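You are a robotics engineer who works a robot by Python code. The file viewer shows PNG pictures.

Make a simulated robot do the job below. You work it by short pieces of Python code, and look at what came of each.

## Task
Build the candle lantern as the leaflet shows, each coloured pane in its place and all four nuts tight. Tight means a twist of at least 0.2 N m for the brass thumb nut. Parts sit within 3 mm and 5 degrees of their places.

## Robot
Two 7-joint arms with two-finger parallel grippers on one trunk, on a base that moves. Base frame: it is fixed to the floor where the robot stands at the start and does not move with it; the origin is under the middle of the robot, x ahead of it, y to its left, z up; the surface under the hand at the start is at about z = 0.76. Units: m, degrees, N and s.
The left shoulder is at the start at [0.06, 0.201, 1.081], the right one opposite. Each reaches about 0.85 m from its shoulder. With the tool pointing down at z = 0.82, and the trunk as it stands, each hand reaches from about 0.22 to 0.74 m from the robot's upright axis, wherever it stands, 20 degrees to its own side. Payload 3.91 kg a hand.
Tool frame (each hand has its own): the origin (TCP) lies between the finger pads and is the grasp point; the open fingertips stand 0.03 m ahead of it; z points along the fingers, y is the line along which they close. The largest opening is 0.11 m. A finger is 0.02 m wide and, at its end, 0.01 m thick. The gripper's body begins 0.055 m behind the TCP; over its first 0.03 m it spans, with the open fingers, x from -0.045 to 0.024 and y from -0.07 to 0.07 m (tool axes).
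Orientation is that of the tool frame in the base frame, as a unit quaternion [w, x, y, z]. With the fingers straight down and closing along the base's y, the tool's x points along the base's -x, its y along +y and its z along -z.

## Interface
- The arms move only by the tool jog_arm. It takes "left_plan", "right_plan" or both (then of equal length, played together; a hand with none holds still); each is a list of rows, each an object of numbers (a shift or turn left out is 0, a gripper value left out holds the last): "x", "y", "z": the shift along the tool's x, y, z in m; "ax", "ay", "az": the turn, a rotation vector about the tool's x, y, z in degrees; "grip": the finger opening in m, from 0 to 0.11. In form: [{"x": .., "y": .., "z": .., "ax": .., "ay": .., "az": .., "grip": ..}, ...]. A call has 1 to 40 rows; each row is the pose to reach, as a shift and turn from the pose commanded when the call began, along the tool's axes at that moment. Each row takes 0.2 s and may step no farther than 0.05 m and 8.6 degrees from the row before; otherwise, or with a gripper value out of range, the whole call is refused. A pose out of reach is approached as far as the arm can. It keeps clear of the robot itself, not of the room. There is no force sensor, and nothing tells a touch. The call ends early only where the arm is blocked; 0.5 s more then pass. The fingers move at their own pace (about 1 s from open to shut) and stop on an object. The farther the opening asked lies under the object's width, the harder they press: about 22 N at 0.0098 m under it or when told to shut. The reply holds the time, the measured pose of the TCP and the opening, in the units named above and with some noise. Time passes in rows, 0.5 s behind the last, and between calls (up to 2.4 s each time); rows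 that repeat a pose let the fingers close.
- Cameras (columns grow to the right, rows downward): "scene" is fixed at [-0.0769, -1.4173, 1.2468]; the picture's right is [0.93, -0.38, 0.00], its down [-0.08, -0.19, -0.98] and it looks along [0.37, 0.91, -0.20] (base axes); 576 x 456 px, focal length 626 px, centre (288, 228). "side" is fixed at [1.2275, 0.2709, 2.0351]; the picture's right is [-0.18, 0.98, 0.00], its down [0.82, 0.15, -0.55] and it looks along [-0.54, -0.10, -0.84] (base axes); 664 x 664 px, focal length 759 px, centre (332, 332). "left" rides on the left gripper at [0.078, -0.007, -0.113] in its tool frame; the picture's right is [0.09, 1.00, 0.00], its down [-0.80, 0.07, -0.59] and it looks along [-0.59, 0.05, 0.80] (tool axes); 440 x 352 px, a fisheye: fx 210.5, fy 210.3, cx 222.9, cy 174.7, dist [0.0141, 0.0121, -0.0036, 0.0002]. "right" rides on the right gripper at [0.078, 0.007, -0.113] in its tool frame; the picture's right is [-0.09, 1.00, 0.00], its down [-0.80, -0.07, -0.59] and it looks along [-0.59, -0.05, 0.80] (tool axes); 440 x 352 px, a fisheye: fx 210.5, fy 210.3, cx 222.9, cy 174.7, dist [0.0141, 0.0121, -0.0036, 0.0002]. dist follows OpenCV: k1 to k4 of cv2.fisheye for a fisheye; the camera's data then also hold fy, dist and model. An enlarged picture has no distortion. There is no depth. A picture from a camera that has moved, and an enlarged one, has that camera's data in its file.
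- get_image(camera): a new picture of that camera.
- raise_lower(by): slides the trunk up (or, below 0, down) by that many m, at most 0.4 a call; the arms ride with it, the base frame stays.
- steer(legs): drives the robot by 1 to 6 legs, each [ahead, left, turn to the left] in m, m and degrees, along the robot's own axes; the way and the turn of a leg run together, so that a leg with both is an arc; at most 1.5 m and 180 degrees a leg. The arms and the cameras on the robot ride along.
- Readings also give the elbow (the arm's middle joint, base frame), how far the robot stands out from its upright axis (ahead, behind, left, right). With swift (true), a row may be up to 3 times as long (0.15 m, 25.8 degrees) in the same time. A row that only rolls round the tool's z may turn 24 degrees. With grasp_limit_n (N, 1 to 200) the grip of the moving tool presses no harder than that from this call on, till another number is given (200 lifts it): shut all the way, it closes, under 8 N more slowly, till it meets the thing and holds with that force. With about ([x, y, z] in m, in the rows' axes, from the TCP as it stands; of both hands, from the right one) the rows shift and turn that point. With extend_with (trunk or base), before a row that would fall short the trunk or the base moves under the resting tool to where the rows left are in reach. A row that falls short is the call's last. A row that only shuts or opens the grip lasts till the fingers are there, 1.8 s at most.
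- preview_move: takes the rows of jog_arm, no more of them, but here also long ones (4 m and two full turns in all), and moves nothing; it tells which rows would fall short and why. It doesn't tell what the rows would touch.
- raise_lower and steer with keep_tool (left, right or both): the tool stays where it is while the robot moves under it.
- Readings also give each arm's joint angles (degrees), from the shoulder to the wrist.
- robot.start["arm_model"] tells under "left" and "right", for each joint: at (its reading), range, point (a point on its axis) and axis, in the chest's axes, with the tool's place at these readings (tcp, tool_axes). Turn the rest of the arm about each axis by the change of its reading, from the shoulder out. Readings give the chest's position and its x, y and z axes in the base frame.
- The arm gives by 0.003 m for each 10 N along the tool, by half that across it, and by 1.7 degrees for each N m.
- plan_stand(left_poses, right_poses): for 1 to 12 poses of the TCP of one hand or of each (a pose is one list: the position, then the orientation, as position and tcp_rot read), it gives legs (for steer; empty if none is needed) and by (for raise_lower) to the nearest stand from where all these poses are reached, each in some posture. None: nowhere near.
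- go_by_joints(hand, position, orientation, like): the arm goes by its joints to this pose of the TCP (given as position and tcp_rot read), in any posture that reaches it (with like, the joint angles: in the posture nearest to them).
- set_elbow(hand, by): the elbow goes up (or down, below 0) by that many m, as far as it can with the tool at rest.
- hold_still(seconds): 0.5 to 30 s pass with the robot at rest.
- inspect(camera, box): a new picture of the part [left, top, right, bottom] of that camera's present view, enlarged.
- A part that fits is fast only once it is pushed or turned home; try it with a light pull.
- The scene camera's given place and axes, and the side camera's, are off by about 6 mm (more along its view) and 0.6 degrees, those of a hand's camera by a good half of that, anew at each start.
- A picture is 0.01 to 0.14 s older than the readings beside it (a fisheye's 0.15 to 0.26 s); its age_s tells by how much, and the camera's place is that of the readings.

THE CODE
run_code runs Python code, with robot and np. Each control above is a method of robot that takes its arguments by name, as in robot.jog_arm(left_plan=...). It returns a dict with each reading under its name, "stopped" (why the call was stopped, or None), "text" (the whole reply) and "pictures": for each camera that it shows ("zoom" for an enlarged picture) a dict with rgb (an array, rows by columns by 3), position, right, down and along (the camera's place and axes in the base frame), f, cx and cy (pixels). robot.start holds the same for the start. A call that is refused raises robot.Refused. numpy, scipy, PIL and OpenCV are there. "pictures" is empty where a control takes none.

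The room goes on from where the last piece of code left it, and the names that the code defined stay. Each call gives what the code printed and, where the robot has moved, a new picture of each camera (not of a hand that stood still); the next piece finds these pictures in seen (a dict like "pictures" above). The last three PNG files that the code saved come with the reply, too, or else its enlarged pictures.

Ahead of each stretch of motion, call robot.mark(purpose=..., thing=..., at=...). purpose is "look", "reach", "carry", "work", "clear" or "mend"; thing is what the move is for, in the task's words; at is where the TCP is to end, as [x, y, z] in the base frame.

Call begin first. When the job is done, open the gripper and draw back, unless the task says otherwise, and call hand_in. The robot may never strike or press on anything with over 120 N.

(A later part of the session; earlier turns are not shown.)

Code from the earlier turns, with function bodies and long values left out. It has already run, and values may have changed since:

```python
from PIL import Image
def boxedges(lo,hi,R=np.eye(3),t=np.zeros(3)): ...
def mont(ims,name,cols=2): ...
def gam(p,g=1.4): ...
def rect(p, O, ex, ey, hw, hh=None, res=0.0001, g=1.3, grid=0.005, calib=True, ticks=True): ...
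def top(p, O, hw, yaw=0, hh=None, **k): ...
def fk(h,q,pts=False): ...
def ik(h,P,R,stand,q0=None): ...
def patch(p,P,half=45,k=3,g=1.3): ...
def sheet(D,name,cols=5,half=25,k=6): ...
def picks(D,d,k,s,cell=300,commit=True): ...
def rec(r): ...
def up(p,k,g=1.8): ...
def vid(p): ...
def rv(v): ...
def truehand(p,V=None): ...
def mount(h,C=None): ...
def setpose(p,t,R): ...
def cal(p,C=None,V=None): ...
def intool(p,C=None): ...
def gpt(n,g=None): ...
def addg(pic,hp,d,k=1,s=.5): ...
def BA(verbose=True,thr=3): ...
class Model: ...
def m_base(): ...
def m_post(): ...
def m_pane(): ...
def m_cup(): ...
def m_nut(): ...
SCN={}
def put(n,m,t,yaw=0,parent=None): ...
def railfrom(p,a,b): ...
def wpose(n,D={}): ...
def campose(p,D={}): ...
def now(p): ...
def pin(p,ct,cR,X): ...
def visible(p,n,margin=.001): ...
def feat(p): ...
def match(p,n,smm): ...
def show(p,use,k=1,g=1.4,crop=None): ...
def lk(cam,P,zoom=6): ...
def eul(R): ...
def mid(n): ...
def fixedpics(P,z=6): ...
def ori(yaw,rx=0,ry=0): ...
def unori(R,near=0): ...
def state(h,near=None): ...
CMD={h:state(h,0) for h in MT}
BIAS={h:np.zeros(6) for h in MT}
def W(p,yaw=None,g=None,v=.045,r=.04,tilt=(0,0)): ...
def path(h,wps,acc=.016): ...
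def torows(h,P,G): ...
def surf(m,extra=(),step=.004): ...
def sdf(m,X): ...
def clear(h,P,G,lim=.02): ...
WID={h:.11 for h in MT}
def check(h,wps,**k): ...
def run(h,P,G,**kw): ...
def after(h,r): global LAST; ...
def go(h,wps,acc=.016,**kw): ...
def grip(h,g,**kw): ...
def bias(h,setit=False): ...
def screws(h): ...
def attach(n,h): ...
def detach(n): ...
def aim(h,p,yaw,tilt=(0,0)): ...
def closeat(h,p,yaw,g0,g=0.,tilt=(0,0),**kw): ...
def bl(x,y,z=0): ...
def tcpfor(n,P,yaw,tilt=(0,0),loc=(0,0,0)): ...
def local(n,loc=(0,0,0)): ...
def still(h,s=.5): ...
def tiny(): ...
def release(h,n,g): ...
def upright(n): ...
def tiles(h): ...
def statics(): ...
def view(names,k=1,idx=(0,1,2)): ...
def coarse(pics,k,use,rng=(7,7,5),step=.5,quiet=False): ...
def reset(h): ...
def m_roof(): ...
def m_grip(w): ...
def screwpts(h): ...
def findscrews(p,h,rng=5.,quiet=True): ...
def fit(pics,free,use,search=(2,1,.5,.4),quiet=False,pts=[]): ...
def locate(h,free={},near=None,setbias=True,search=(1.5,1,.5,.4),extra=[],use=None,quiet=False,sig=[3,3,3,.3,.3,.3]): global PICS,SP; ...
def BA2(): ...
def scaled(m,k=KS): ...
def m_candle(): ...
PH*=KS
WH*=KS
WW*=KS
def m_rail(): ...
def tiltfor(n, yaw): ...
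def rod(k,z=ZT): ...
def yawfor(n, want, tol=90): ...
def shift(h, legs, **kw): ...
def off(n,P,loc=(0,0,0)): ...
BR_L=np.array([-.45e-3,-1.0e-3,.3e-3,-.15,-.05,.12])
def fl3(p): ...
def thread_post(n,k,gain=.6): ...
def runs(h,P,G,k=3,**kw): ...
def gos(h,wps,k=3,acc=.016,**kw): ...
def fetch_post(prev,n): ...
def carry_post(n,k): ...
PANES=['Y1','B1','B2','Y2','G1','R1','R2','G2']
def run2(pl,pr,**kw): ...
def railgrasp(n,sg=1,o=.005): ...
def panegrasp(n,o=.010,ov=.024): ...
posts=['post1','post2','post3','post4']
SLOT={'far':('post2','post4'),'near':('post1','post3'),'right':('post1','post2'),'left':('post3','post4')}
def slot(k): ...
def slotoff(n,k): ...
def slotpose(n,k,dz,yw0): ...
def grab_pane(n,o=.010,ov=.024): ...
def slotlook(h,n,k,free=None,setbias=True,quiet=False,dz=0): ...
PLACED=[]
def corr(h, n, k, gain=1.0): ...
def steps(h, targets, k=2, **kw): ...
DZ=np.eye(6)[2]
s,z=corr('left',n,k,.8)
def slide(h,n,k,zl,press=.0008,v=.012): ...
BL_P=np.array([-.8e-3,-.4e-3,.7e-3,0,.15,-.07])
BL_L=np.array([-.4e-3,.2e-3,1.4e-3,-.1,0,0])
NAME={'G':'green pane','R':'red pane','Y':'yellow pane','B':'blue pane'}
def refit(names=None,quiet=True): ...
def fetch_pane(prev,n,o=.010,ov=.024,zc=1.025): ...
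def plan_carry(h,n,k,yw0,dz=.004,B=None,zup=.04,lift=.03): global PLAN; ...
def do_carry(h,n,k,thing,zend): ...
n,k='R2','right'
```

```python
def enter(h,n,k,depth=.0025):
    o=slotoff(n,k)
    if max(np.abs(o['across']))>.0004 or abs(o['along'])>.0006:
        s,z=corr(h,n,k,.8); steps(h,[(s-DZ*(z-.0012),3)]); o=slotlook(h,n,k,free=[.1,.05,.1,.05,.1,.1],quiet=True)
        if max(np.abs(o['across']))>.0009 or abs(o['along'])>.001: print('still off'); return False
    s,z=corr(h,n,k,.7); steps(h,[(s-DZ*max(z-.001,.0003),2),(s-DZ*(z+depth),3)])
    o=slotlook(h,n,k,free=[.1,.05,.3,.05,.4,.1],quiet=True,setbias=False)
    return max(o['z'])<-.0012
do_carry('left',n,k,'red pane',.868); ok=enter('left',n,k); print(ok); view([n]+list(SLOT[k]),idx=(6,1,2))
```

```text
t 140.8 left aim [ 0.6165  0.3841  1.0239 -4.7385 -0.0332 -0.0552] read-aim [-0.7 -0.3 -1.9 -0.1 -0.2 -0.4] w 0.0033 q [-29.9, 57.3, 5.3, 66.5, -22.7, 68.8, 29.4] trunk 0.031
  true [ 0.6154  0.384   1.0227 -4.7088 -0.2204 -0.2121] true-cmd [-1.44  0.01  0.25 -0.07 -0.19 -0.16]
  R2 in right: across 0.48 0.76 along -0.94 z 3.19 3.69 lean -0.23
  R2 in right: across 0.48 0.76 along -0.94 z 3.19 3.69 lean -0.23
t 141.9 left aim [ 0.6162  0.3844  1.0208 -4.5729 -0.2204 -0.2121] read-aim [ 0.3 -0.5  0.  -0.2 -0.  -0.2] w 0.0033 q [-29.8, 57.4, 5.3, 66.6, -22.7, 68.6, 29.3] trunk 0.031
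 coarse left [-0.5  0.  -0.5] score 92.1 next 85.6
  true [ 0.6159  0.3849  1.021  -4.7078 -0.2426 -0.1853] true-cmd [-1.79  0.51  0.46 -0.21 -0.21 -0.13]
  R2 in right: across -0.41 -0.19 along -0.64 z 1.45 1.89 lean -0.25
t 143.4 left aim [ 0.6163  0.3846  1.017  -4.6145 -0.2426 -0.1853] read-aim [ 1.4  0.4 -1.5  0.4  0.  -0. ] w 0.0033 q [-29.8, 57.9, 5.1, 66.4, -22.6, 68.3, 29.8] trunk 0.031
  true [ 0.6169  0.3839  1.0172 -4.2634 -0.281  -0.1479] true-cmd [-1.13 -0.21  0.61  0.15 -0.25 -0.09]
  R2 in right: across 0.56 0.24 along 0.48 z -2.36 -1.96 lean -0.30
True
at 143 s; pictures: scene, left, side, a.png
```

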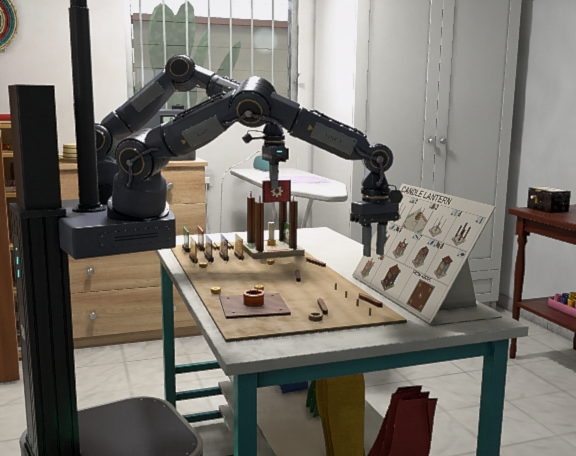

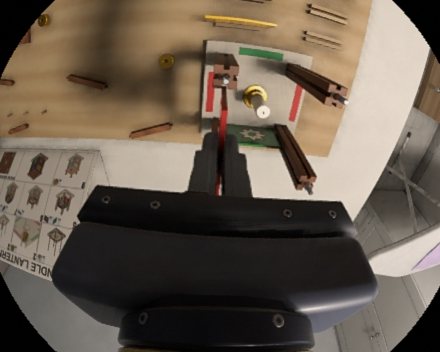

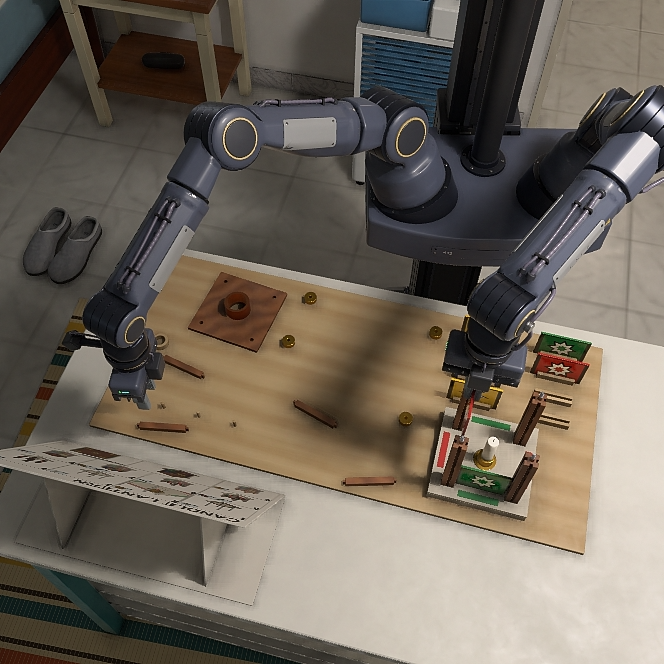

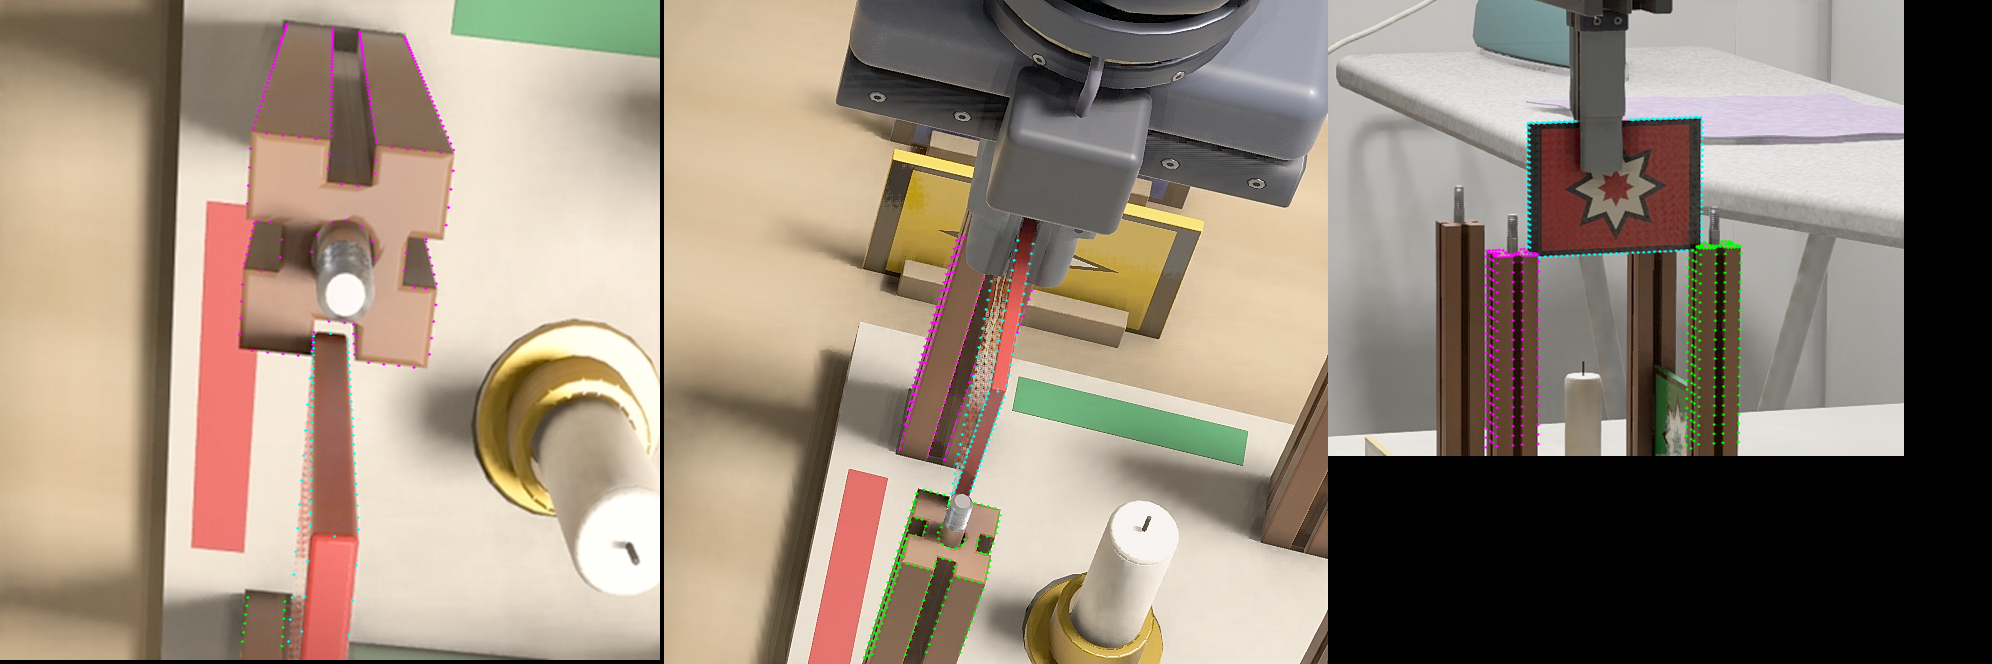

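```python
def enter(h,n,k,depth=.0025):
    o=slotoff(n,k)
    if max(np.abs(o['across']))>.0005 or abs(o['along'])>.0007:
        s,z=corr(h,n,k,.65); steps(h,[(s-DZ*(z-.0012),3)]); o=slotlook(h,n,k,free=[.1,.05,.1,.05,.1,.1],quiet=True)
        if max(np.abs(o['across']))>.0009 or abs(o['along'])>.0011: print('still off'); return False
    s,z=corr(h,n,k,.5); steps(h,[(s-DZ*max(z-.001,.0003),2),(s-DZ*(z+depth),3)])
    o=slotlook(h,n,k,free=[.1,.05,.3,.05,.4,.1],quiet=True,setbias=False)
    return max(o['z'])<-.0012
def slide(h,n,k,zl,press=.0006,v=.012):
    s,z=corr(h,n,k,.6); s=s+BIAS[h]; dz=bl(0,0,zl)[2]-press-wpose(n)[0][2]; tl=tiltfor(n,s[3])
    sh=tcpfor(n,[0,0,0],s[3],tl)-tcpfor(n,[0,0,0],s[3],tuple(s[4:])); s[:3]+=sh
    P,G=path(h,[W(s[:3]+[0,0,dz+.007],s[3],v=v,r=0,tilt=tl),W(s[:3]+[0,0,dz],v=.0035,tilt=tl)]); print(len(P),clear(h,P,G,.009))
    runs(h,P,G,k=1); sv={q:dict(SCN[q]) for q in posts}
    slotlook(h,n,k,free=[.3,.05,.6,.05,.5,.1],quiet=True,setbias=False,dz=zl-.13); print('  ',n,local(n)); SCN.update(sv)
    assert abs(local(n)[0][2]-zl*1000)<1.5,'not down'
slide('left',n,k,0)
fetch_pane('R2','R1'); n,k='R1','left'; plan_carry('left',n,k,-4.6); tiny()
```

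```text
15 R2-base:-0.7@14 R2-post1:-0.2@6 R2-post2:0.2@6 R2-G2:8.8@14 hand-base:6.1@14 hand-post1:8.8@13
t 146.7 left aim [ 0.6164  0.3845  0.8657 -4.7292  0.0334  0.0702] read-aim [-0.2  0.1  0.5  0.3 -0.3 -0.2] w 0.0033 q [-26.7, 72.0, 1.8, 68.7, -25.0, 51.4, 31.2] trunk 0.031
 coarse left [-1.  -0.5  1.5] score 35.8 next 28.4
  true [ 0.6168  0.3847  0.8668 -4.2334  0.2397  0.2602] true-cmd [-1.39  0.72  1.56  0.29 -0.    0.06]
  R2 in right: across -0.92 -1.17 along -0.27 z -152.71 -152.56 lean 0.19
   R2 (array([ -0.2 , -53.71,   0.28]), array([-0.09, -0.19, 90.32]))
t 147.6 left aim [ 0.6164  0.3845  0.8657 -4.7292  0.0334  0.0702] read-aim [ 3.  -1.3 -1.9  0.4  0.1  0. ] w 0.0243 q [-26.8, 72.3, 1.6, 68.3, -25.0, 51.7, 31.3] trunk 0.031
24 hand-base:8.3@0 hand-post1:10.0@0 hand-post2:8.2@0 hand-R2:8.8@0 hand-R1:10.0@23
t 154.0 left aim [  0.4273   0.5694   0.8452 -94.66     0.       0.    ] read-aim [ 1.6  0.1 -0.8  0.  -0.3 -0.1] w 0.0243 q [-3.2, 48.8, 3.2, 121.6, -64.0, 24.7, -36.7] trunk 0.031
 coarse left [-1.   1.  -0.5] score 27.9 next 19.2
  true [  0.428    0.5712   0.8465 -94.6441   0.1486   0.0399] true-cmd [-0.06  1.37  2.05  0.02  0.3  -0.03]
  post1 [-55.1 -54.5 152.9]; post2 [ 55.2 -54.8 152.9]; post3 [-54.7  54.6 152.8]; post4 [ 55.2  55.4 152.8]; G2 [55.3 -0.1  0.1]; R2 [ -0.  -54.    0.4]
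across offset 0.5887688009231553
t 156.1 left aim [  0.4273   0.5694   0.8452 -94.66     0.       0.    ] read-aim [-0.4 -1.1 -1.1  0.  -0.5  0. ] w 0.0035 q [-3.4, 49.1, 2.9, 121.7, -64.4, 24.3, -36.3] trunk 0.031
 coarse left [0.5 0.5 1. ] score 25.1 next 18.2
  true [  0.4271   0.5685   0.8444 -94.5941   0.0917  -0.2722] true-cmd [-0.31  0.51  1.22  0.08  0.39 -0.3 ]
in hand [-0.0092 -0.0005  0.0748] [-179.98   -0.45   89.96] 0.0035
25 R1-mat:2.7@0 R1-stR1:-0.2@0 R1-base:5.0@24 R1-post3:4.0@24 R1-post4:4.1@24
at 156 s; pictures: scene, right, left, side, a.png
```

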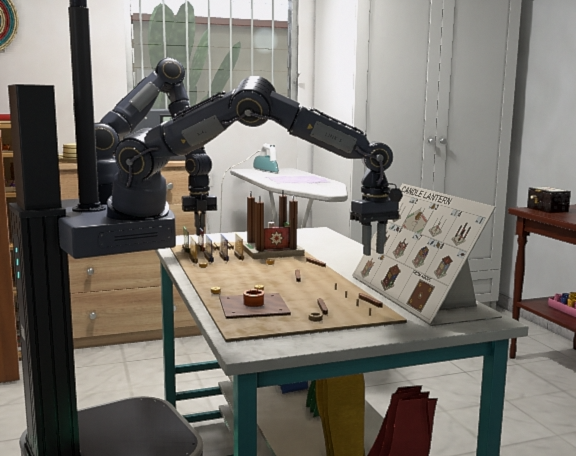

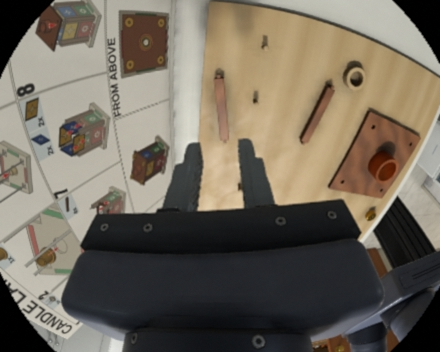

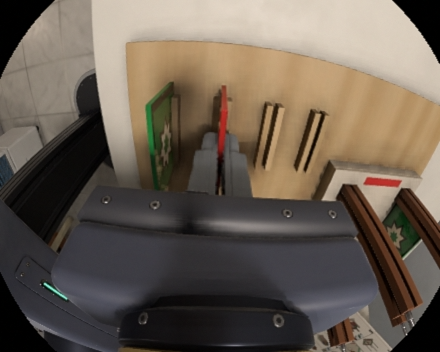

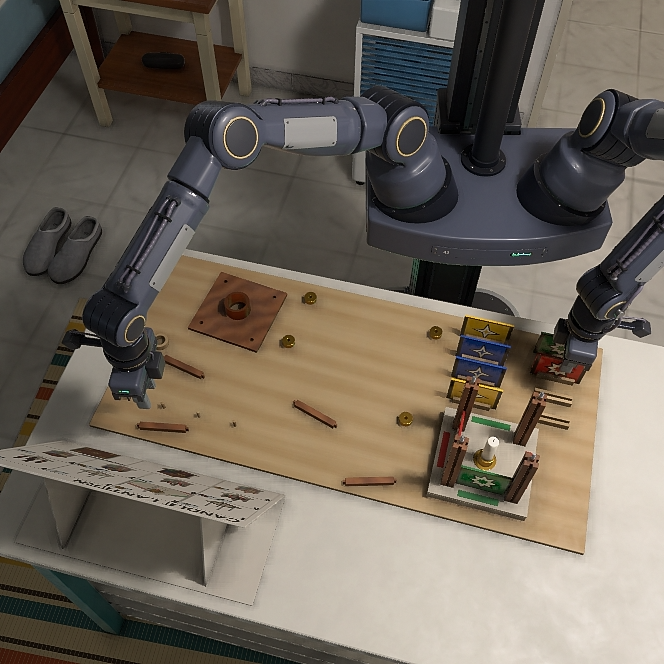

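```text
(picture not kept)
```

```python
BL_L=np.array([-.9e-3,.2e-3,.9e-3,-.05,-.1,-.05])
plan_carry('left',n,k,-4.6)
do_carry('left',n,k,'red pane',.868); ok=enter('left',n,k); print(ok); Image.fromarray(show(PICS[6],[n]+list(SLOT[k]),1.2)).save('a.png')
```

```text
25 R1-mat:2.1@0 R1-stR1:-0.6@0 R1-base:5.0@24 R1-post3:4.0@24 R1-post4:4.1@24
t 162.5 left aim [ 0.6264  0.493   1.024  -4.1589  0.4432 -0.0478] read-aim [ 0.5  0.2 -2.1 -0.2 -0.2 -0.1] w 0.0035 q [-19.2, 51.0, 5.2, 71.8, -24.8, 67.4, 20.4] trunk 0.031
  true [ 0.6253  0.4926  1.0217 -4.2991  0.2617  0.0173] true-cmd [-2.   -0.19 -1.39 -0.19 -0.28  0.02]
  R1 in left: across 0.35 0.58 along -1.09 z 3.24 3.04 lean 0.14
  R1 in left: across 0.35 0.58 along -1.09 z 3.24 3.04 lean 0.14
t 163.6 left aim [ 0.626   0.4929  1.0199 -4.2088  0.2617  0.0173] read-aim [-0.   0.2 -0.1 -0.1 -0.  -0.1] w 0.0035 q [-19.1, 51.1, 5.1, 71.9, -24.8, 67.1, 20.4] trunk 0.031
 coarse left [-0.5  0.   0. ] score 88.4 next 75.3
  true [ 0.6261  0.4929  1.0212 -4.3498  0.3122  0.0386] true-cmd [-1.92 -0.2  -0.04 -0.33 -0.23  0.04]
  R1 in left: across -0.20 0.35 along -0.42 z 2.56 2.27 lean 0.25
t 165.1 left aim [ 0.6263  0.4929  1.0165 -4.184   0.3122  0.0386] read-aim [ 1.8  0.9 -0.7  0.3 -0.1 -0. ] w 0.0035 q [-19.0, 51.5, 4.9, 72.0, -24.8, 66.7, 20.8] trunk 0.031
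 coarse left [-0.5  0.   0. ] score 88.3 next 74.4
  true [ 0.6265  0.493   1.0172 -3.8772  0.3297  0.1245] true-cmd [-1.78 -0.08  0.66 -0.02 -0.21  0.12]
  R1 in left: across -0.09 -0.31 along -0.26 z -2.06 -2.30 lean 0.28
True
at 165 s; pictures: scene, left, side, a.png
```

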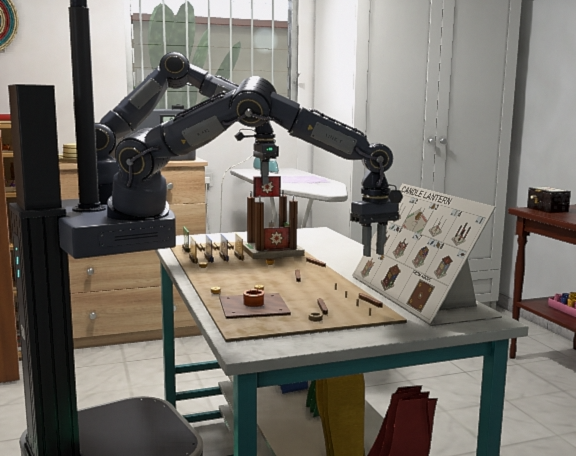

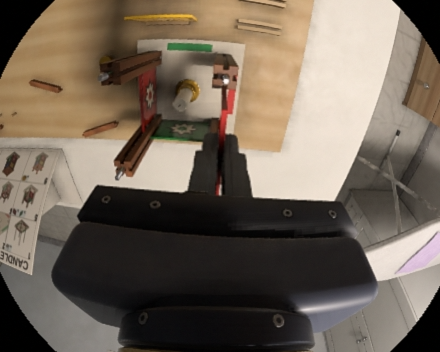

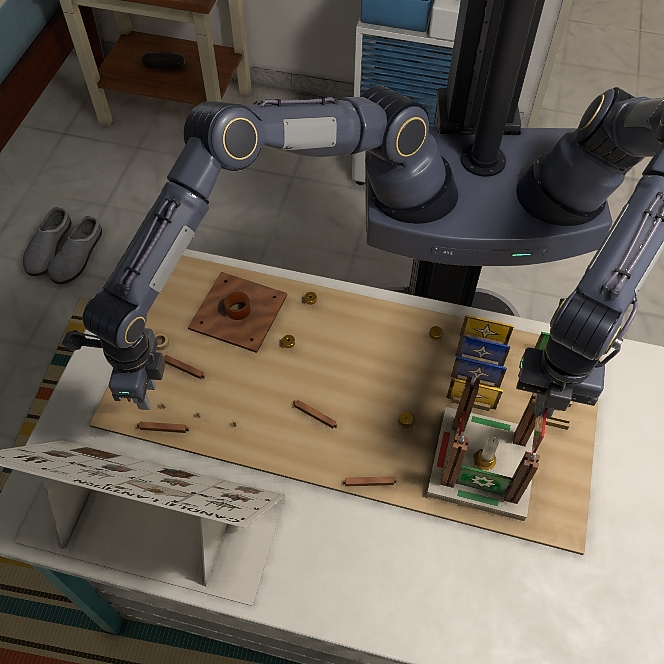

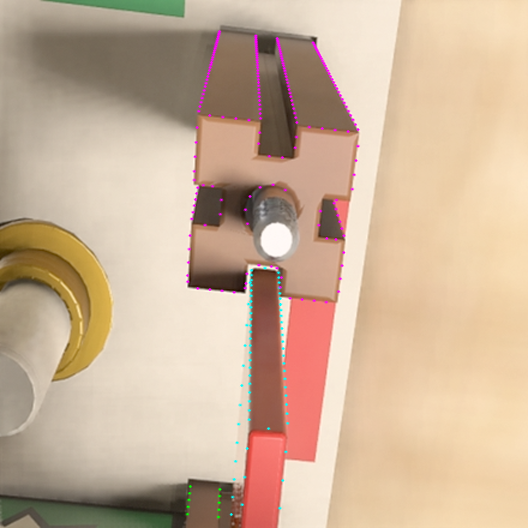

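```python
def reachable(h,P,G):
    t=robot.preview_move(**{h+'_plan':torows(h,P,G)})['text']
    if 'every row is in reach' not in t: print(t); return False
    return True
def fetch_pane(prev,n,o=.010,ov=.024,zc=1.025):
    s=state('left'); robot.mark(purpose='clear',thing=NAME[prev[0]],at=fl3([s[0],s[1],zc]))
    release('left',prev,.024); PLACED.append(prev); upright(prev); s=CMD['left']+BL_P; BIAS['left']=BL_P.copy()
    p,yw=panegrasp(n,o,ov)
    wp=[W([s[0],s[1],.965],s[3],v=.03,r=0,tilt=tuple(s[4:]))] if s[2]<.95 else []
    wp+=[W([s[0],s[1],zc],r=.025),W([p[0],p[1],zc],yw,r=.05),W(p+[0,0,.035],r=0),W(p,v=.012)]
    P,G=path('left',wp); c=clear('left',P,G,.015); print(len(P),c); assert ':-' not in c and reachable('left',P,G)
    robot.mark(purpose='reach',thing=NAME[n[0]],at=fl3(p))
    runs('left',P,G,k=2); locate('left',quiet=True); refit(); grab_pane(n,o,ov)
slide('left',n,k,0)
fetch_pane('R1','G1'); n,k='G1','near'; BL_L=np.array([-.7e-3,.2e-3,.9e-3,-.05,0,0]); plan_carry('left',n,k,-94.6); print(reachable('left',*PLAN[:2])); tiny()
```

```text
15 R1-base:-1.3@14 R1-post3:0.4@0 R1-post4:0.2@6 R1-G2:8.8@14 hand-post4:8.2@11 hand-base:7.2@14
t 168.4 left aim [ 0.6264  0.4931  0.8652 -4.265   0.0378 -0.0057] read-aim [ 2.1 -0.2  1.3  0.4  0.2 -0.3] w 0.0035 q [-15.1, 65.9, 2.2, 74.4, -29.0, 49.0, 23.6] trunk 0.031
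 coarse left [-0.5  0.   1.5] score 34.8 next 30.3
  true [ 0.6267  0.4928  0.867  -3.9416  0.2215  0.3033] true-cmd [-1.61 -0.46  1.74 -0.01 -0.05  0.35]
  R1 in left: across 0.18 0.07 along -0.11 z -151.93 -152.34 lean 0.16
   R1 (array([ 0.21, 54.85,  0.68]), array([ 0.25, -0.16, 90.58]))
t 169.2 left aim [ 0.6264  0.4931  0.8652 -4.265   0.0378 -0.0057] read-aim [ 1.4  0.6 -0.4  0.4  0.2 -0.2] w 0.0245 q [-15.0, 66.0, 2.1, 74.4, -29.1, 48.9, 23.6] trunk 0.031
24 hand-base:9.1@0 hand-post3:10.4@0 hand-post4:7.1@1 hand-R1:9.8@1 hand-G1:10.0@23
t 175.2 left aim [  0.3795   0.5733   0.8452 -94.67     0.       0.    ] read-aim [ 1.3  0.6 -1.5  0.  -0.2  0.1] w 0.0245 q [-4.9, 47.1, -0.1, 130.6, -79.0, 20.2, -20.9] trunk 0.031
 coarse left [-1.5  0.5  2. ] score 15.9 next 12.9
  true [  0.3803   0.571    0.8456 -94.2639   0.0907  -0.1188] true-cmd [-0.03 -2.69  1.11  0.41  0.24 -0.19]
  post1 [-55.1 -54.5 152.9]; post2 [ 55.3 -54.6 152.9]; post3 [-54.6  54.5 152.9]; post4 [ 55.1  55.4 152.8]; G2 [55.3 -0.1 -0. ]; R2 [  0.  -54.1   0.4]; R1 [ 0.2 55.4  0.7]
across offset 0.9559789749178934
t 176.7 left aim [  0.3795   0.5733   0.8452 -94.67     0.       0.    ] read-aim [ 0.7  3.3 -1.7 -0.4 -0.2  0. ] w 0.0033 q [-4.6, 46.9, -0.5, 131.0, -79.7, 19.7, -21.1] trunk 0.031
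 coarse left [ 1.5  1.  -1. ] score 13.9 next 11.5
  true [  0.3793   0.5764   0.8447 -95.0862  -0.0719   0.0134] true-cmd [-0.17  0.42  0.67 -0.01  0.17 -0.18]
in hand [-0.0125  0.0001  0.075 ] [-179.93    0.08   89.69] 0.0033
19 G1-mat:3.0@0 G1-stG1:-0.7@0 G1-base:5.3@18 G1-post1:4.0@18 G1-post3:4.1@18
True
at 177 s; pictures: scene, left, side, a.png
```

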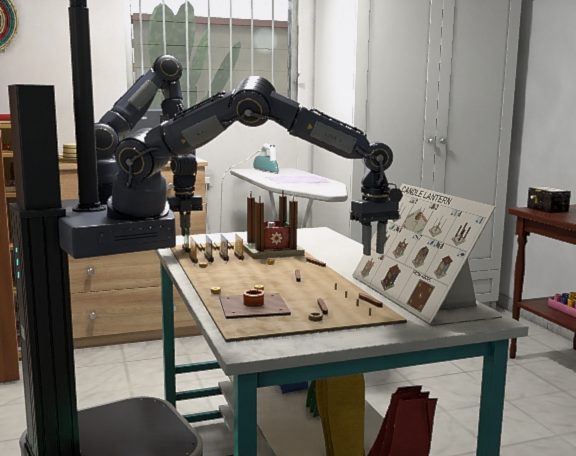

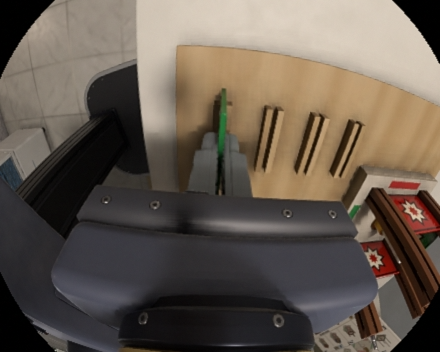

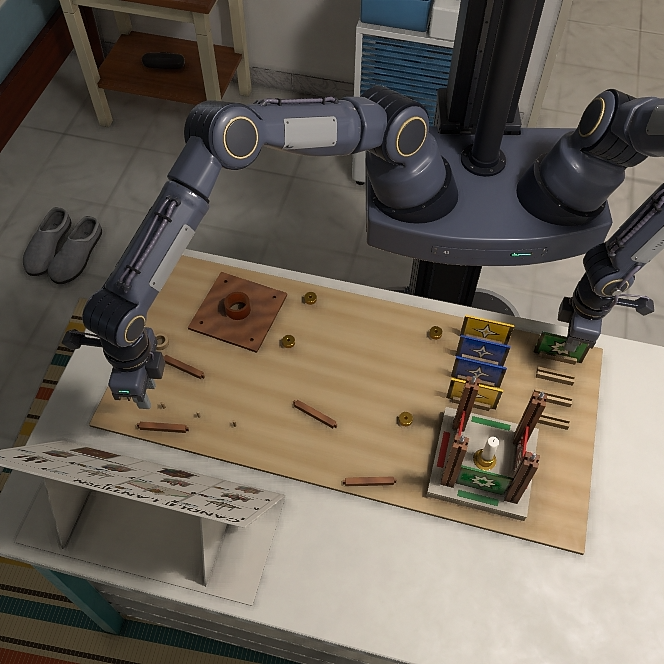

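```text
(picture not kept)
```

```python
detach('G1'); locate('left',{'G1':[1,1,.2,.5,.5,.5]},setbias=False); attach('G1','left'); print(SCN['G1']['t'],eul(SCN['G1']['R']))
mont([show(PICS[0],['G1']),show(PICS[4],['G1']),show(PICS[1],['G1'])[100:540,100:540],show(PICS[2],['G1'])[:440,60:500]],'a.png',4)
```

```text
coarse left [0.  0.5 0. ] score 14.4 next 11.9
 fit left [ 0.12  0.01 -0.08  0.01  0.01 -0.01] sd [0.08 0.15 0.17 0.19 0.04 0.05]
 fit G1 [-0.    0.02  0.05  0.01  0.01 -0.  ] sd [0.09 0.07 0.09 0.1  0.08 0.08]
   left/G1:93,0.13 side/G1:102,0.05 scene/G1:93,0.18 left/base:103,0.08 left/post3:10,0.11
   screws px sc(0.2,-0.3) sc(-0.1,0.3) sc(-0.1,-0.0)
  true [  0.3793   0.5765   0.8447 -95.0955  -0.0609   0.015 ] true-cmd [-0.17  0.44  0.69 -0.02  0.18 -0.17]
[-0.0125  0.0001  0.075 ] [-179.93    0.07   89.69]
at 177 s; pictures: a.png
```

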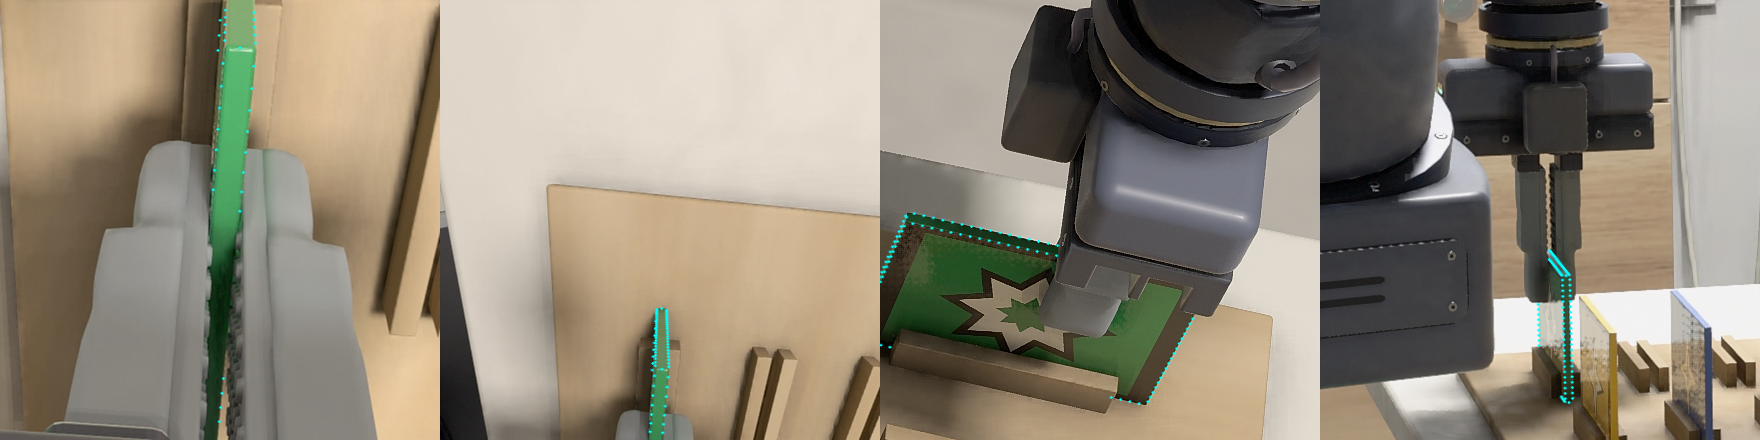

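```python
def m_pane():
    m=Model(); lo,hi=[-.00197,-WW/2,0],[.00197,WW/2,WH]; m.solid(lo,hi)
    for a,b in boxedges(lo,hi): m.seg(a,b,.003 if np.linalg.norm(a-b)>.01 else .0006)
    return m
for q in PANES: SCN[q]['m']=m_pane()
plan_carry('left',n,k,-94.6)
do_carry('left',n,k,'green pane',.868); ok=enter('left',n,k); print(ok); Image.fromarray(show(PICS[6],[n]+list(SLOT[k]),1.2)).save('a.png')
```

```text
19 G1-mat:3.0@0 G1-stG1:-0.7@0 G1-base:5.3@18 G1-post1:4.0@18 G1-post3:4.1@18
t 181.9 left aim [  0.5774   0.4547   1.0242 -95.1392  -0.0595   0.0763] read-aim [-0.4  1.1 -0.6 -0.1 -0.1 -0.2] w 0.0033 q [-12.3, 48.5, 23.8, 83.3, -38.1, 67.4, -54.3] trunk 0.031
 coarse left [ 0.5  1.5 -0.5] score 91.7 next 86.8
  true [  0.5756   0.4559   1.0222 -95.149    0.0001  -0.0308] true-cmd [-2.56  1.45 -1.15 -0.06  0.06 -0.11]
  G1 in near: across -2.09 -1.92 along 1.67 z 3.27 3.25 lean 0.00
  G1 in near: across -2.09 -1.92 along 1.67 z 3.27 3.25 lean 0.00
t 183.0 left aim [  0.5767   0.4548   1.0201 -95.0824   0.0001  -0.0308] read-aim [ 1.  -1.9  1.9 -0.1 -0.2  0. ] w 0.0033 q [-12.6, 49.1, 23.7, 82.8, -38.2, 67.4, -54.2] trunk 0.031
 coarse left [-1.  -1.  -0.5] score 96.1 next 85.6
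  true [  0.5773   0.4537   1.0216 -95.1179   0.0258   0.0347] true-cmd [-2.01  0.41  0.39 -0.1   0.09 -0.04]
  G1 in near: across -0.28 -0.13 along -0.46 z 2.24 2.66 lean 0.06
t 184.5 left aim [  0.5774   0.4539   1.0169 -95.0743   0.0258   0.0347] read-aim [ 1.2  1.2 -1.  -0.1 -0.2 -0. ] w 0.0033 q [-12.4, 49.4, 23.5, 83.0, -38.4, 66.8, -54.2] trunk 0.031
 coarse left [ 0.5  0.5 -1. ] score 93.7 next 87.7
  true [  0.578    0.4547   1.0174 -95.1095  -0.003   -0.022 ] true-cmd [-1.38  1.17  0.92 -0.13  0.06 -0.1 ]
  G1 in near: across 0.46 0.49 along 0.57 z -2.76 -2.07 lean -0.00
True
at 185 s; pictures: scene, left, side, a.png
```

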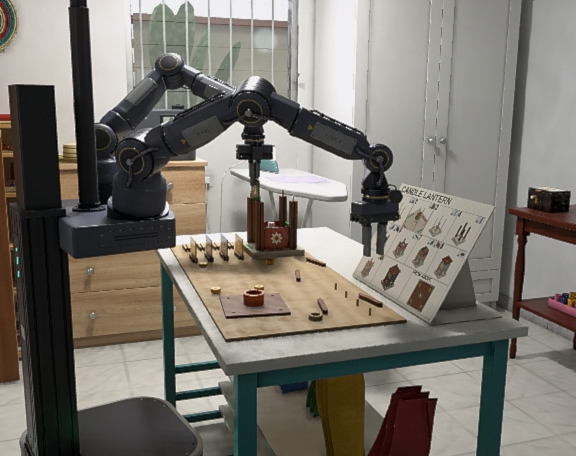

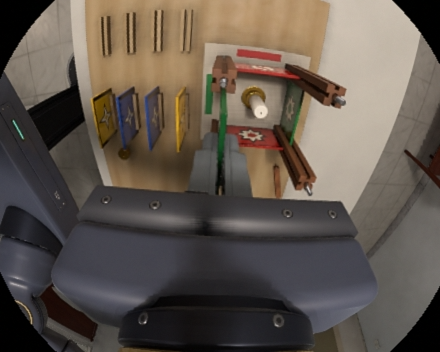

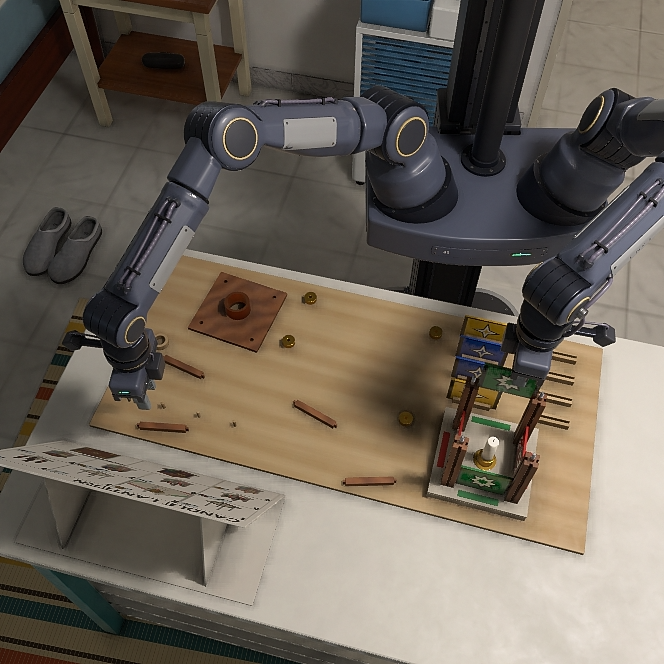

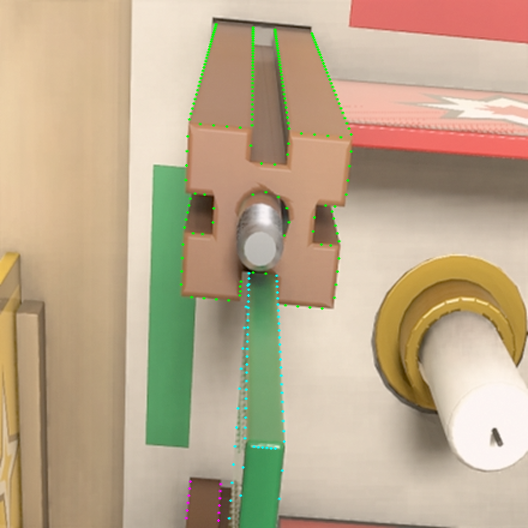

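```python
slide('left',n,k,0)
s=state('left'); robot.mark(purpose='clear',thing='green pane',at=[.46,.68,1.02])
release('left','G1',.024); PLACED.append('G1'); upright('G1'); s=CMD['left']+BIAS['left']
PL=path('left',[W([s[0],s[1],.965],s[3],v=.03,r=0,tilt=tuple(s[4:])),W([s[0],s[1],1.03],r=.025),W([.46,.68,1.03],-94.7)])
locate('right',quiet=True)
pr_,yr=railgrasp('rail3'); PR=path('right',[W(pr_+[0,0,.025],yr,r=0),W(pr_+[0,0,.001],v=.008)])
print(len(PR[0]),clear('right',*PR)); print(len(PL[0]),clear('left',*PL)); print(reachable('right',*PR),reachable('left',*PL)); tiny()
```

```text
15 G1-base:-1.1@14 G1-post1:0.0@6 G1-post3:0.2@12 G1-R1:8.5@7 G1-R2:8.4@14 hand-post3:5.8@13 hand-base:3.4@14
t 187.8 left aim [  0.5771   0.4542   0.8657 -95.0652  -0.4216   0.0193] read-aim [ 1.1 -0.6  1.4 -0.2  0.  -0.2] w 0.0033 q [-10.8, 64.3, 15.9, 85.3, -46.2, 48.6, -49.5] trunk 0.031
 coarse left [-1.  -1.5  1. ] score 42.6 next 36.4
  true [  0.5776   0.4539   0.8678 -95.0766  -0.4913  -0.1166] true-cmd [-1.47  0.1   2.47 -0.11  0.02 -0.18]
  G1 in near: across 0.33 0.17 along -0.58 z -153.05 -152.72 lean -0.12
   G1 (array([-54.47,  -0.96,   0.11]), array([ 0.2 , -0.12, -0.41]))
t 188.6 left aim [  0.5771   0.4542   0.8657 -95.0652  -0.4216   0.0193] read-aim [ 1.3  0.4 -0.8 -0.2  0.  -0.1] w 0.0243 q [-10.8, 64.4, 15.8, 85.3, -46.3, 48.5, -49.4] trunk 0.031
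 coarse right [ 0.5  0.5 -2. ] score 26.8 next 23.0
  true [ 0.6694 -0.1478  0.9202 96.1754 -0.1708 -0.2517] true-cmd [ 0.9  -1.9   1.   -0.17 -0.32 -0.03]
8 hand-rail3:8.1@6 hand-peg2:10.8@7 hand-mat:3.5@7
13 hand-base:4.7@0 hand-post1:11.0@0 hand-post3:5.8@0 hand-G1:9.4@0 hand-candle:17.5@0
True True
at 189 s; pictures: scene, left, side, a.png
```

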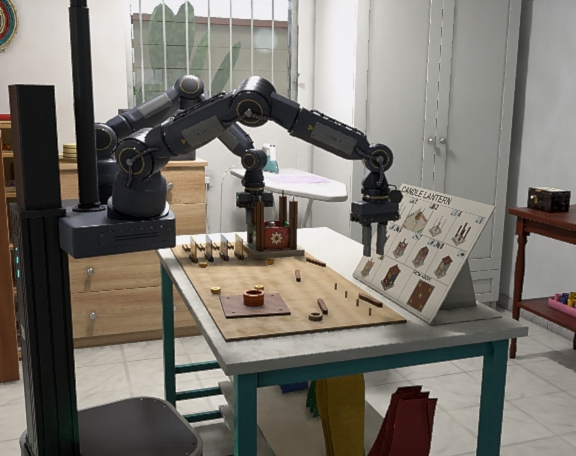

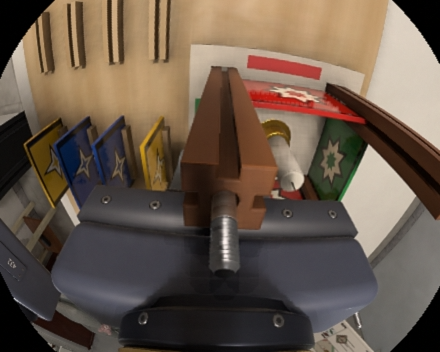

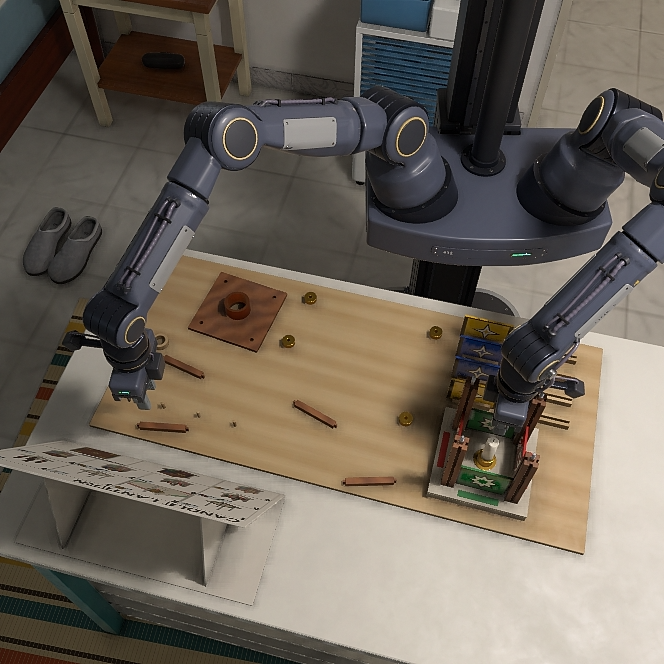

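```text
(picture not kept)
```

```python
s=CMD['left']+BIAS['left']
PL=path('left',[W([s[0],s[1]-.002,.965],s[3],v=.025,r=0,tilt=tuple(s[4:])),W([s[0],s[1]-.002,1.03],r=.025),W([.46,.68,1.03],-94.7)])
robot.mark(purpose='reach',thing='rail',at=fl3(pr_))
run2(PL,PR); refit()
def grab_rail(n,sg=1,o=.005):
    p,yw=railgrasp(n,sg,o); e=state('right')[:3]-p; print('offset',ori(yw).T@e*1000)
    if abs(e@ori(yw)[:,1])>.0006 or abs(e[2])>.0008: closeat('right',p,yw,.022)
    else: grip('right',0.)
    locate('right',{n:[.5,.5,.2,.4,.4,.5]},quiet=True); attach(n,'right'); print('in hand',SCN[n]['t'],eul(SCN[n]['R']),WID['right'])
locate('right'); view(['rail3'])
```

```text
t 192.5 right aim [ 0.6688 -0.1466  0.8028 96.25    0.      0.    ] read-aim [ 1.7  1.6 -1.3 -0.1  0.2  0.1] w 0.028 q [49.5, 64.8, 12.8, 47.3, -30.5, 57.3, -117.8] trunk 0.031
t 192.5 left aim [  0.46   0.68   1.03 -94.7    0.     0.  ] read-aim [ 0.1  0.9  1.4 -0.1 -0.2 -0.2] w 0.0243 q [18.3, 20.3, 22.1, 109.4, -33.2, 57.3, -82.0] trunk 0.031
  post1 [-55.  -55.2 152.9]; post2 [ 55.3 -54.6 152.9]; post3 [-54.6  54.6 152.9]; post4 [ 55.1  55.4 152.8]; G2 [55.3 -0.  -0. ]; R2 [  0.2 -54.3   0.4]; R1 [ 1.2 55.4  0.7]; G1 [-54.4  -0.9   0.2]
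 coarse right [0.5 0.5 1.5] score 15.2 next 12.9
 fit right [-0.36  0.34 -1.43  0.26  0.23  0.07] sd [0.04 0.14 0.12 0.13 0.05 0.05]
   right/rail3:132,0.12 right/rail4:119,0.48 right/roof:41,0.35
   screws px sc(0.2,-0.1) sc(0.1,-0.1) sc(0.3,-0.4) sc(0.3,-0.6)
  true [ 0.6696 -0.1447  0.8029 96.3297  0.2605  0.2398] true-cmd [ 1.64 -0.05  1.14 -0.09 -0.06  0.21]
at 193 s; pictures: scene, right, left, side, a.png
```

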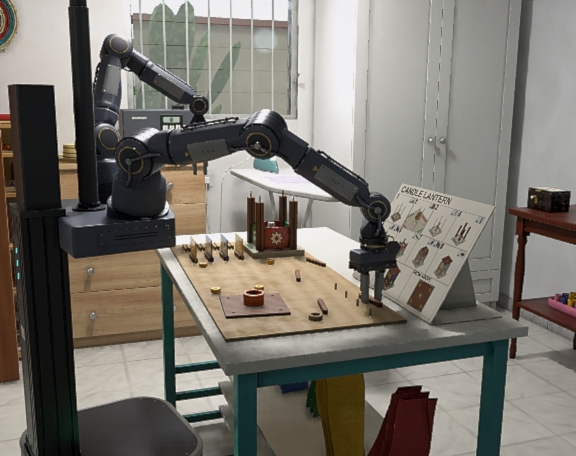

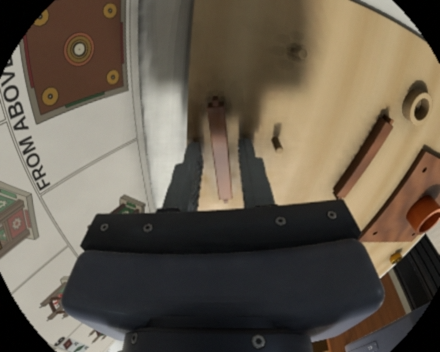

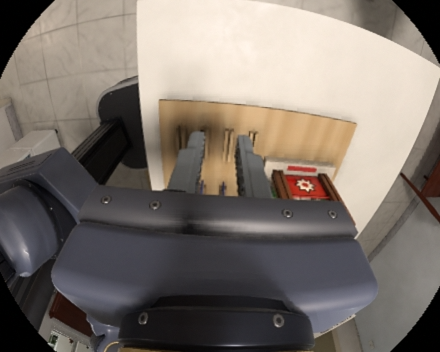

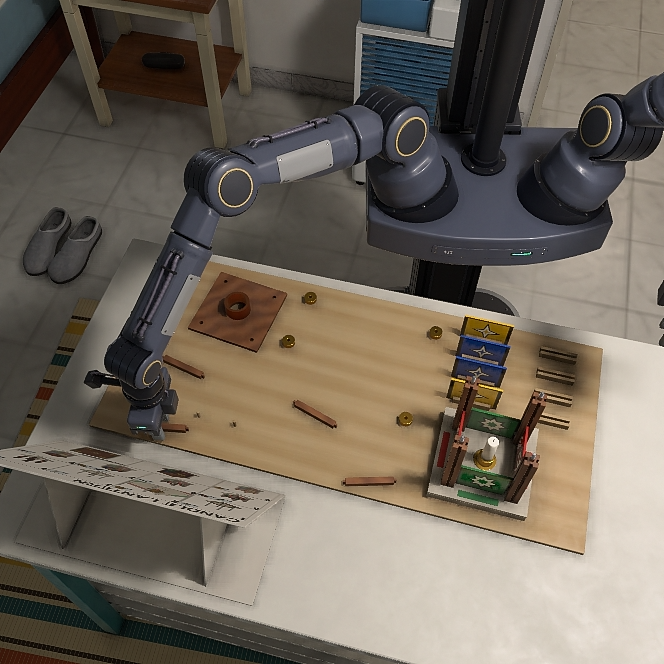

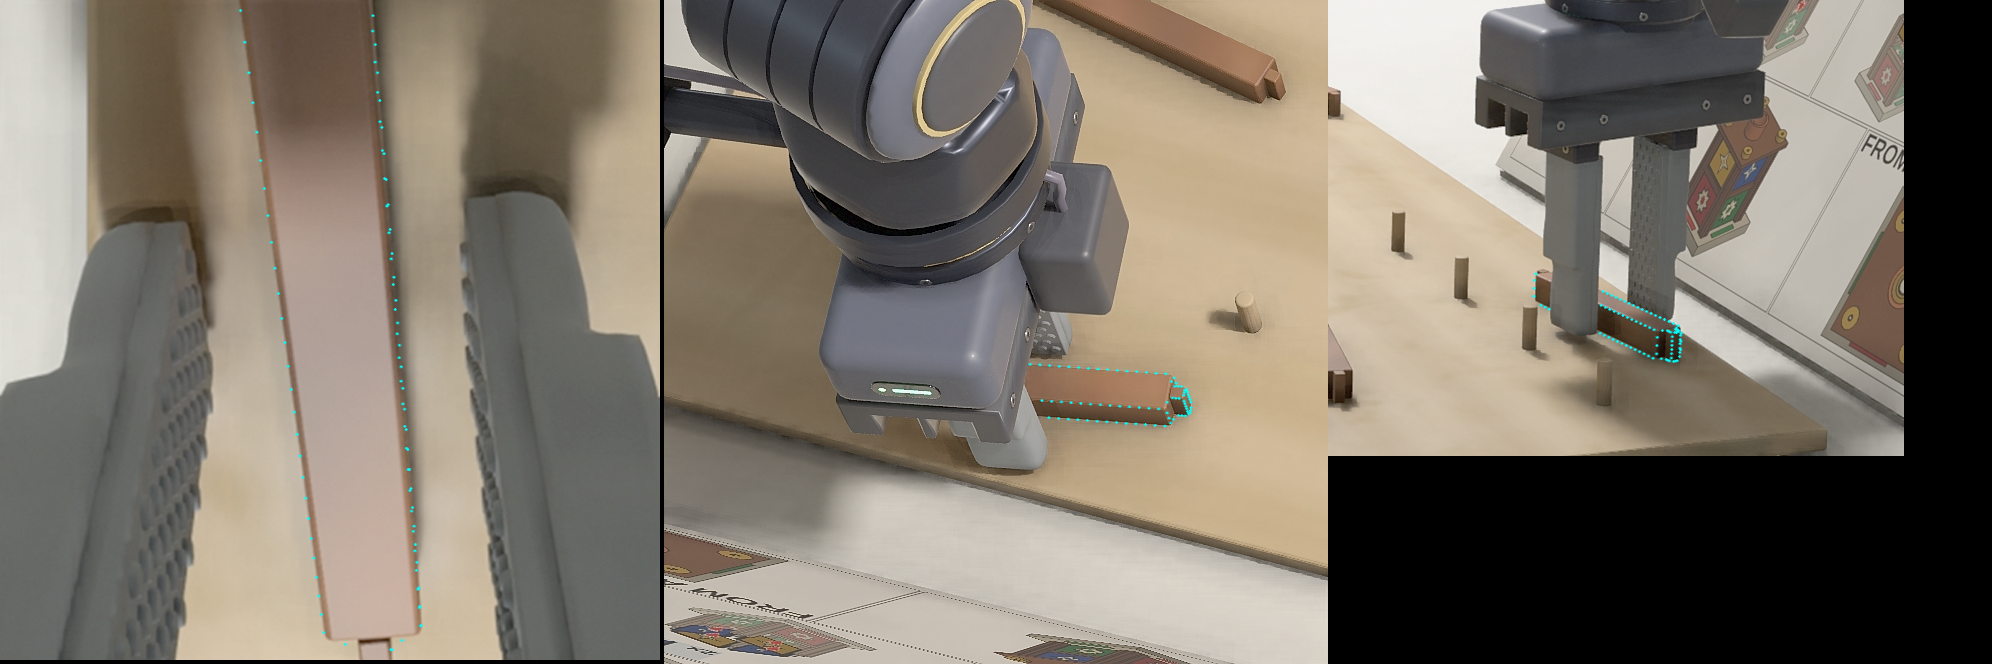

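```python
grab_rail('rail3'); n,k='rail3','far'
def plan_rail(n,k,yw0,dz=.004,B=None):
    global PLAN
    h='right'; B=BR_L if B is None else B; s=CMD[h]+B; BIAS[h]=B.copy()
    p,yw,tl=slotpose(n,k,dz,yw0); zt=p[2]+.04; tl=tuple(np.clip(tl,-.6,.6)); p=tcpfor(n,slot(k)[0]+[0,0,dz],yw,tl)
    ym=min(.24,max(s[1]+.02,s[1]+.6*(.3-s[1]))); f=(ym-s[1])/(p[1]-s[1])
    wp=[W(s[:3]+[0,0,.09],s[3],v=.03,r=.04,tilt=tuple(s[4:])),W([s[0]+f*(p[0]-s[0]),ym,zt],s[3]+(yw-s[3])*max(f,.6),r=.06),W([p[0],p[1],zt],yw,r=.008,tilt=tl),W(p,v=.008,tilt=tl)]
    P,G=path(h,wp); c=clear(h,P,G,.015); print(len(P),c); PLAN=(P,G,p); assert reachable(h,P,G); return c
plan_rail(n,k,85.4); tiny()
```

```text
offset [-1.7579 -0.939  -1.1355]
t 193.7 right aim [ 0.6688 -0.1466  0.8018 96.25    0.      0.    ] read-aim [-2.1 -0.7 -0.8  0.1 -0.1 -0.4] w 0.0112 q [49.8, 64.5, 12.7, 47.8, -30.6, 56.5, -117.9] trunk 0.031
 coarse right [ 1.  -1.  -0.5] score 12.7 next 10.5
  true [ 0.6682 -0.1481  0.802  96.128  -0.2569 -0.4231] true-cmd [ 0.98 -1.52  1.38 -0.22 -0.32 -0.21]
in hand [-0.0063  0.0002  0.0325] [-179.85   -0.68  -89.96] 0.0112
24 hand-mat:4.2@0 rail3-mat:1.6@0 rail3-base:4.9@23 rail3-post2:4.0@23 rail3-post4:4.1@23
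at 194 s; pictures: scene, right, side, a.png
```

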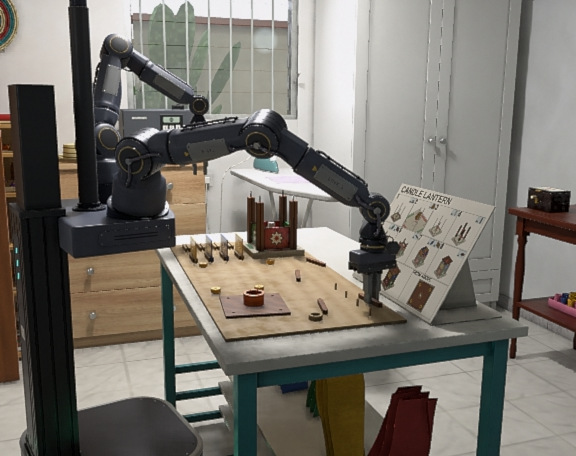

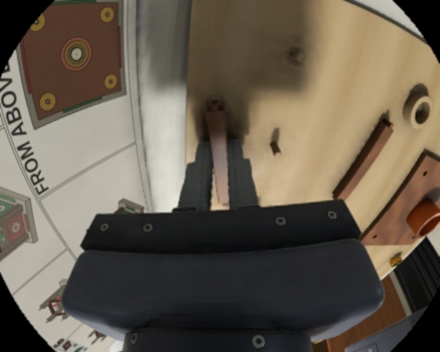

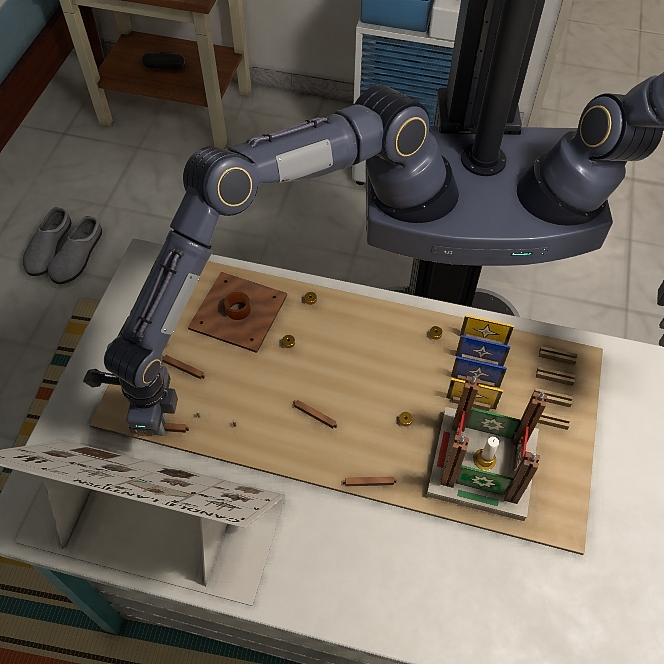

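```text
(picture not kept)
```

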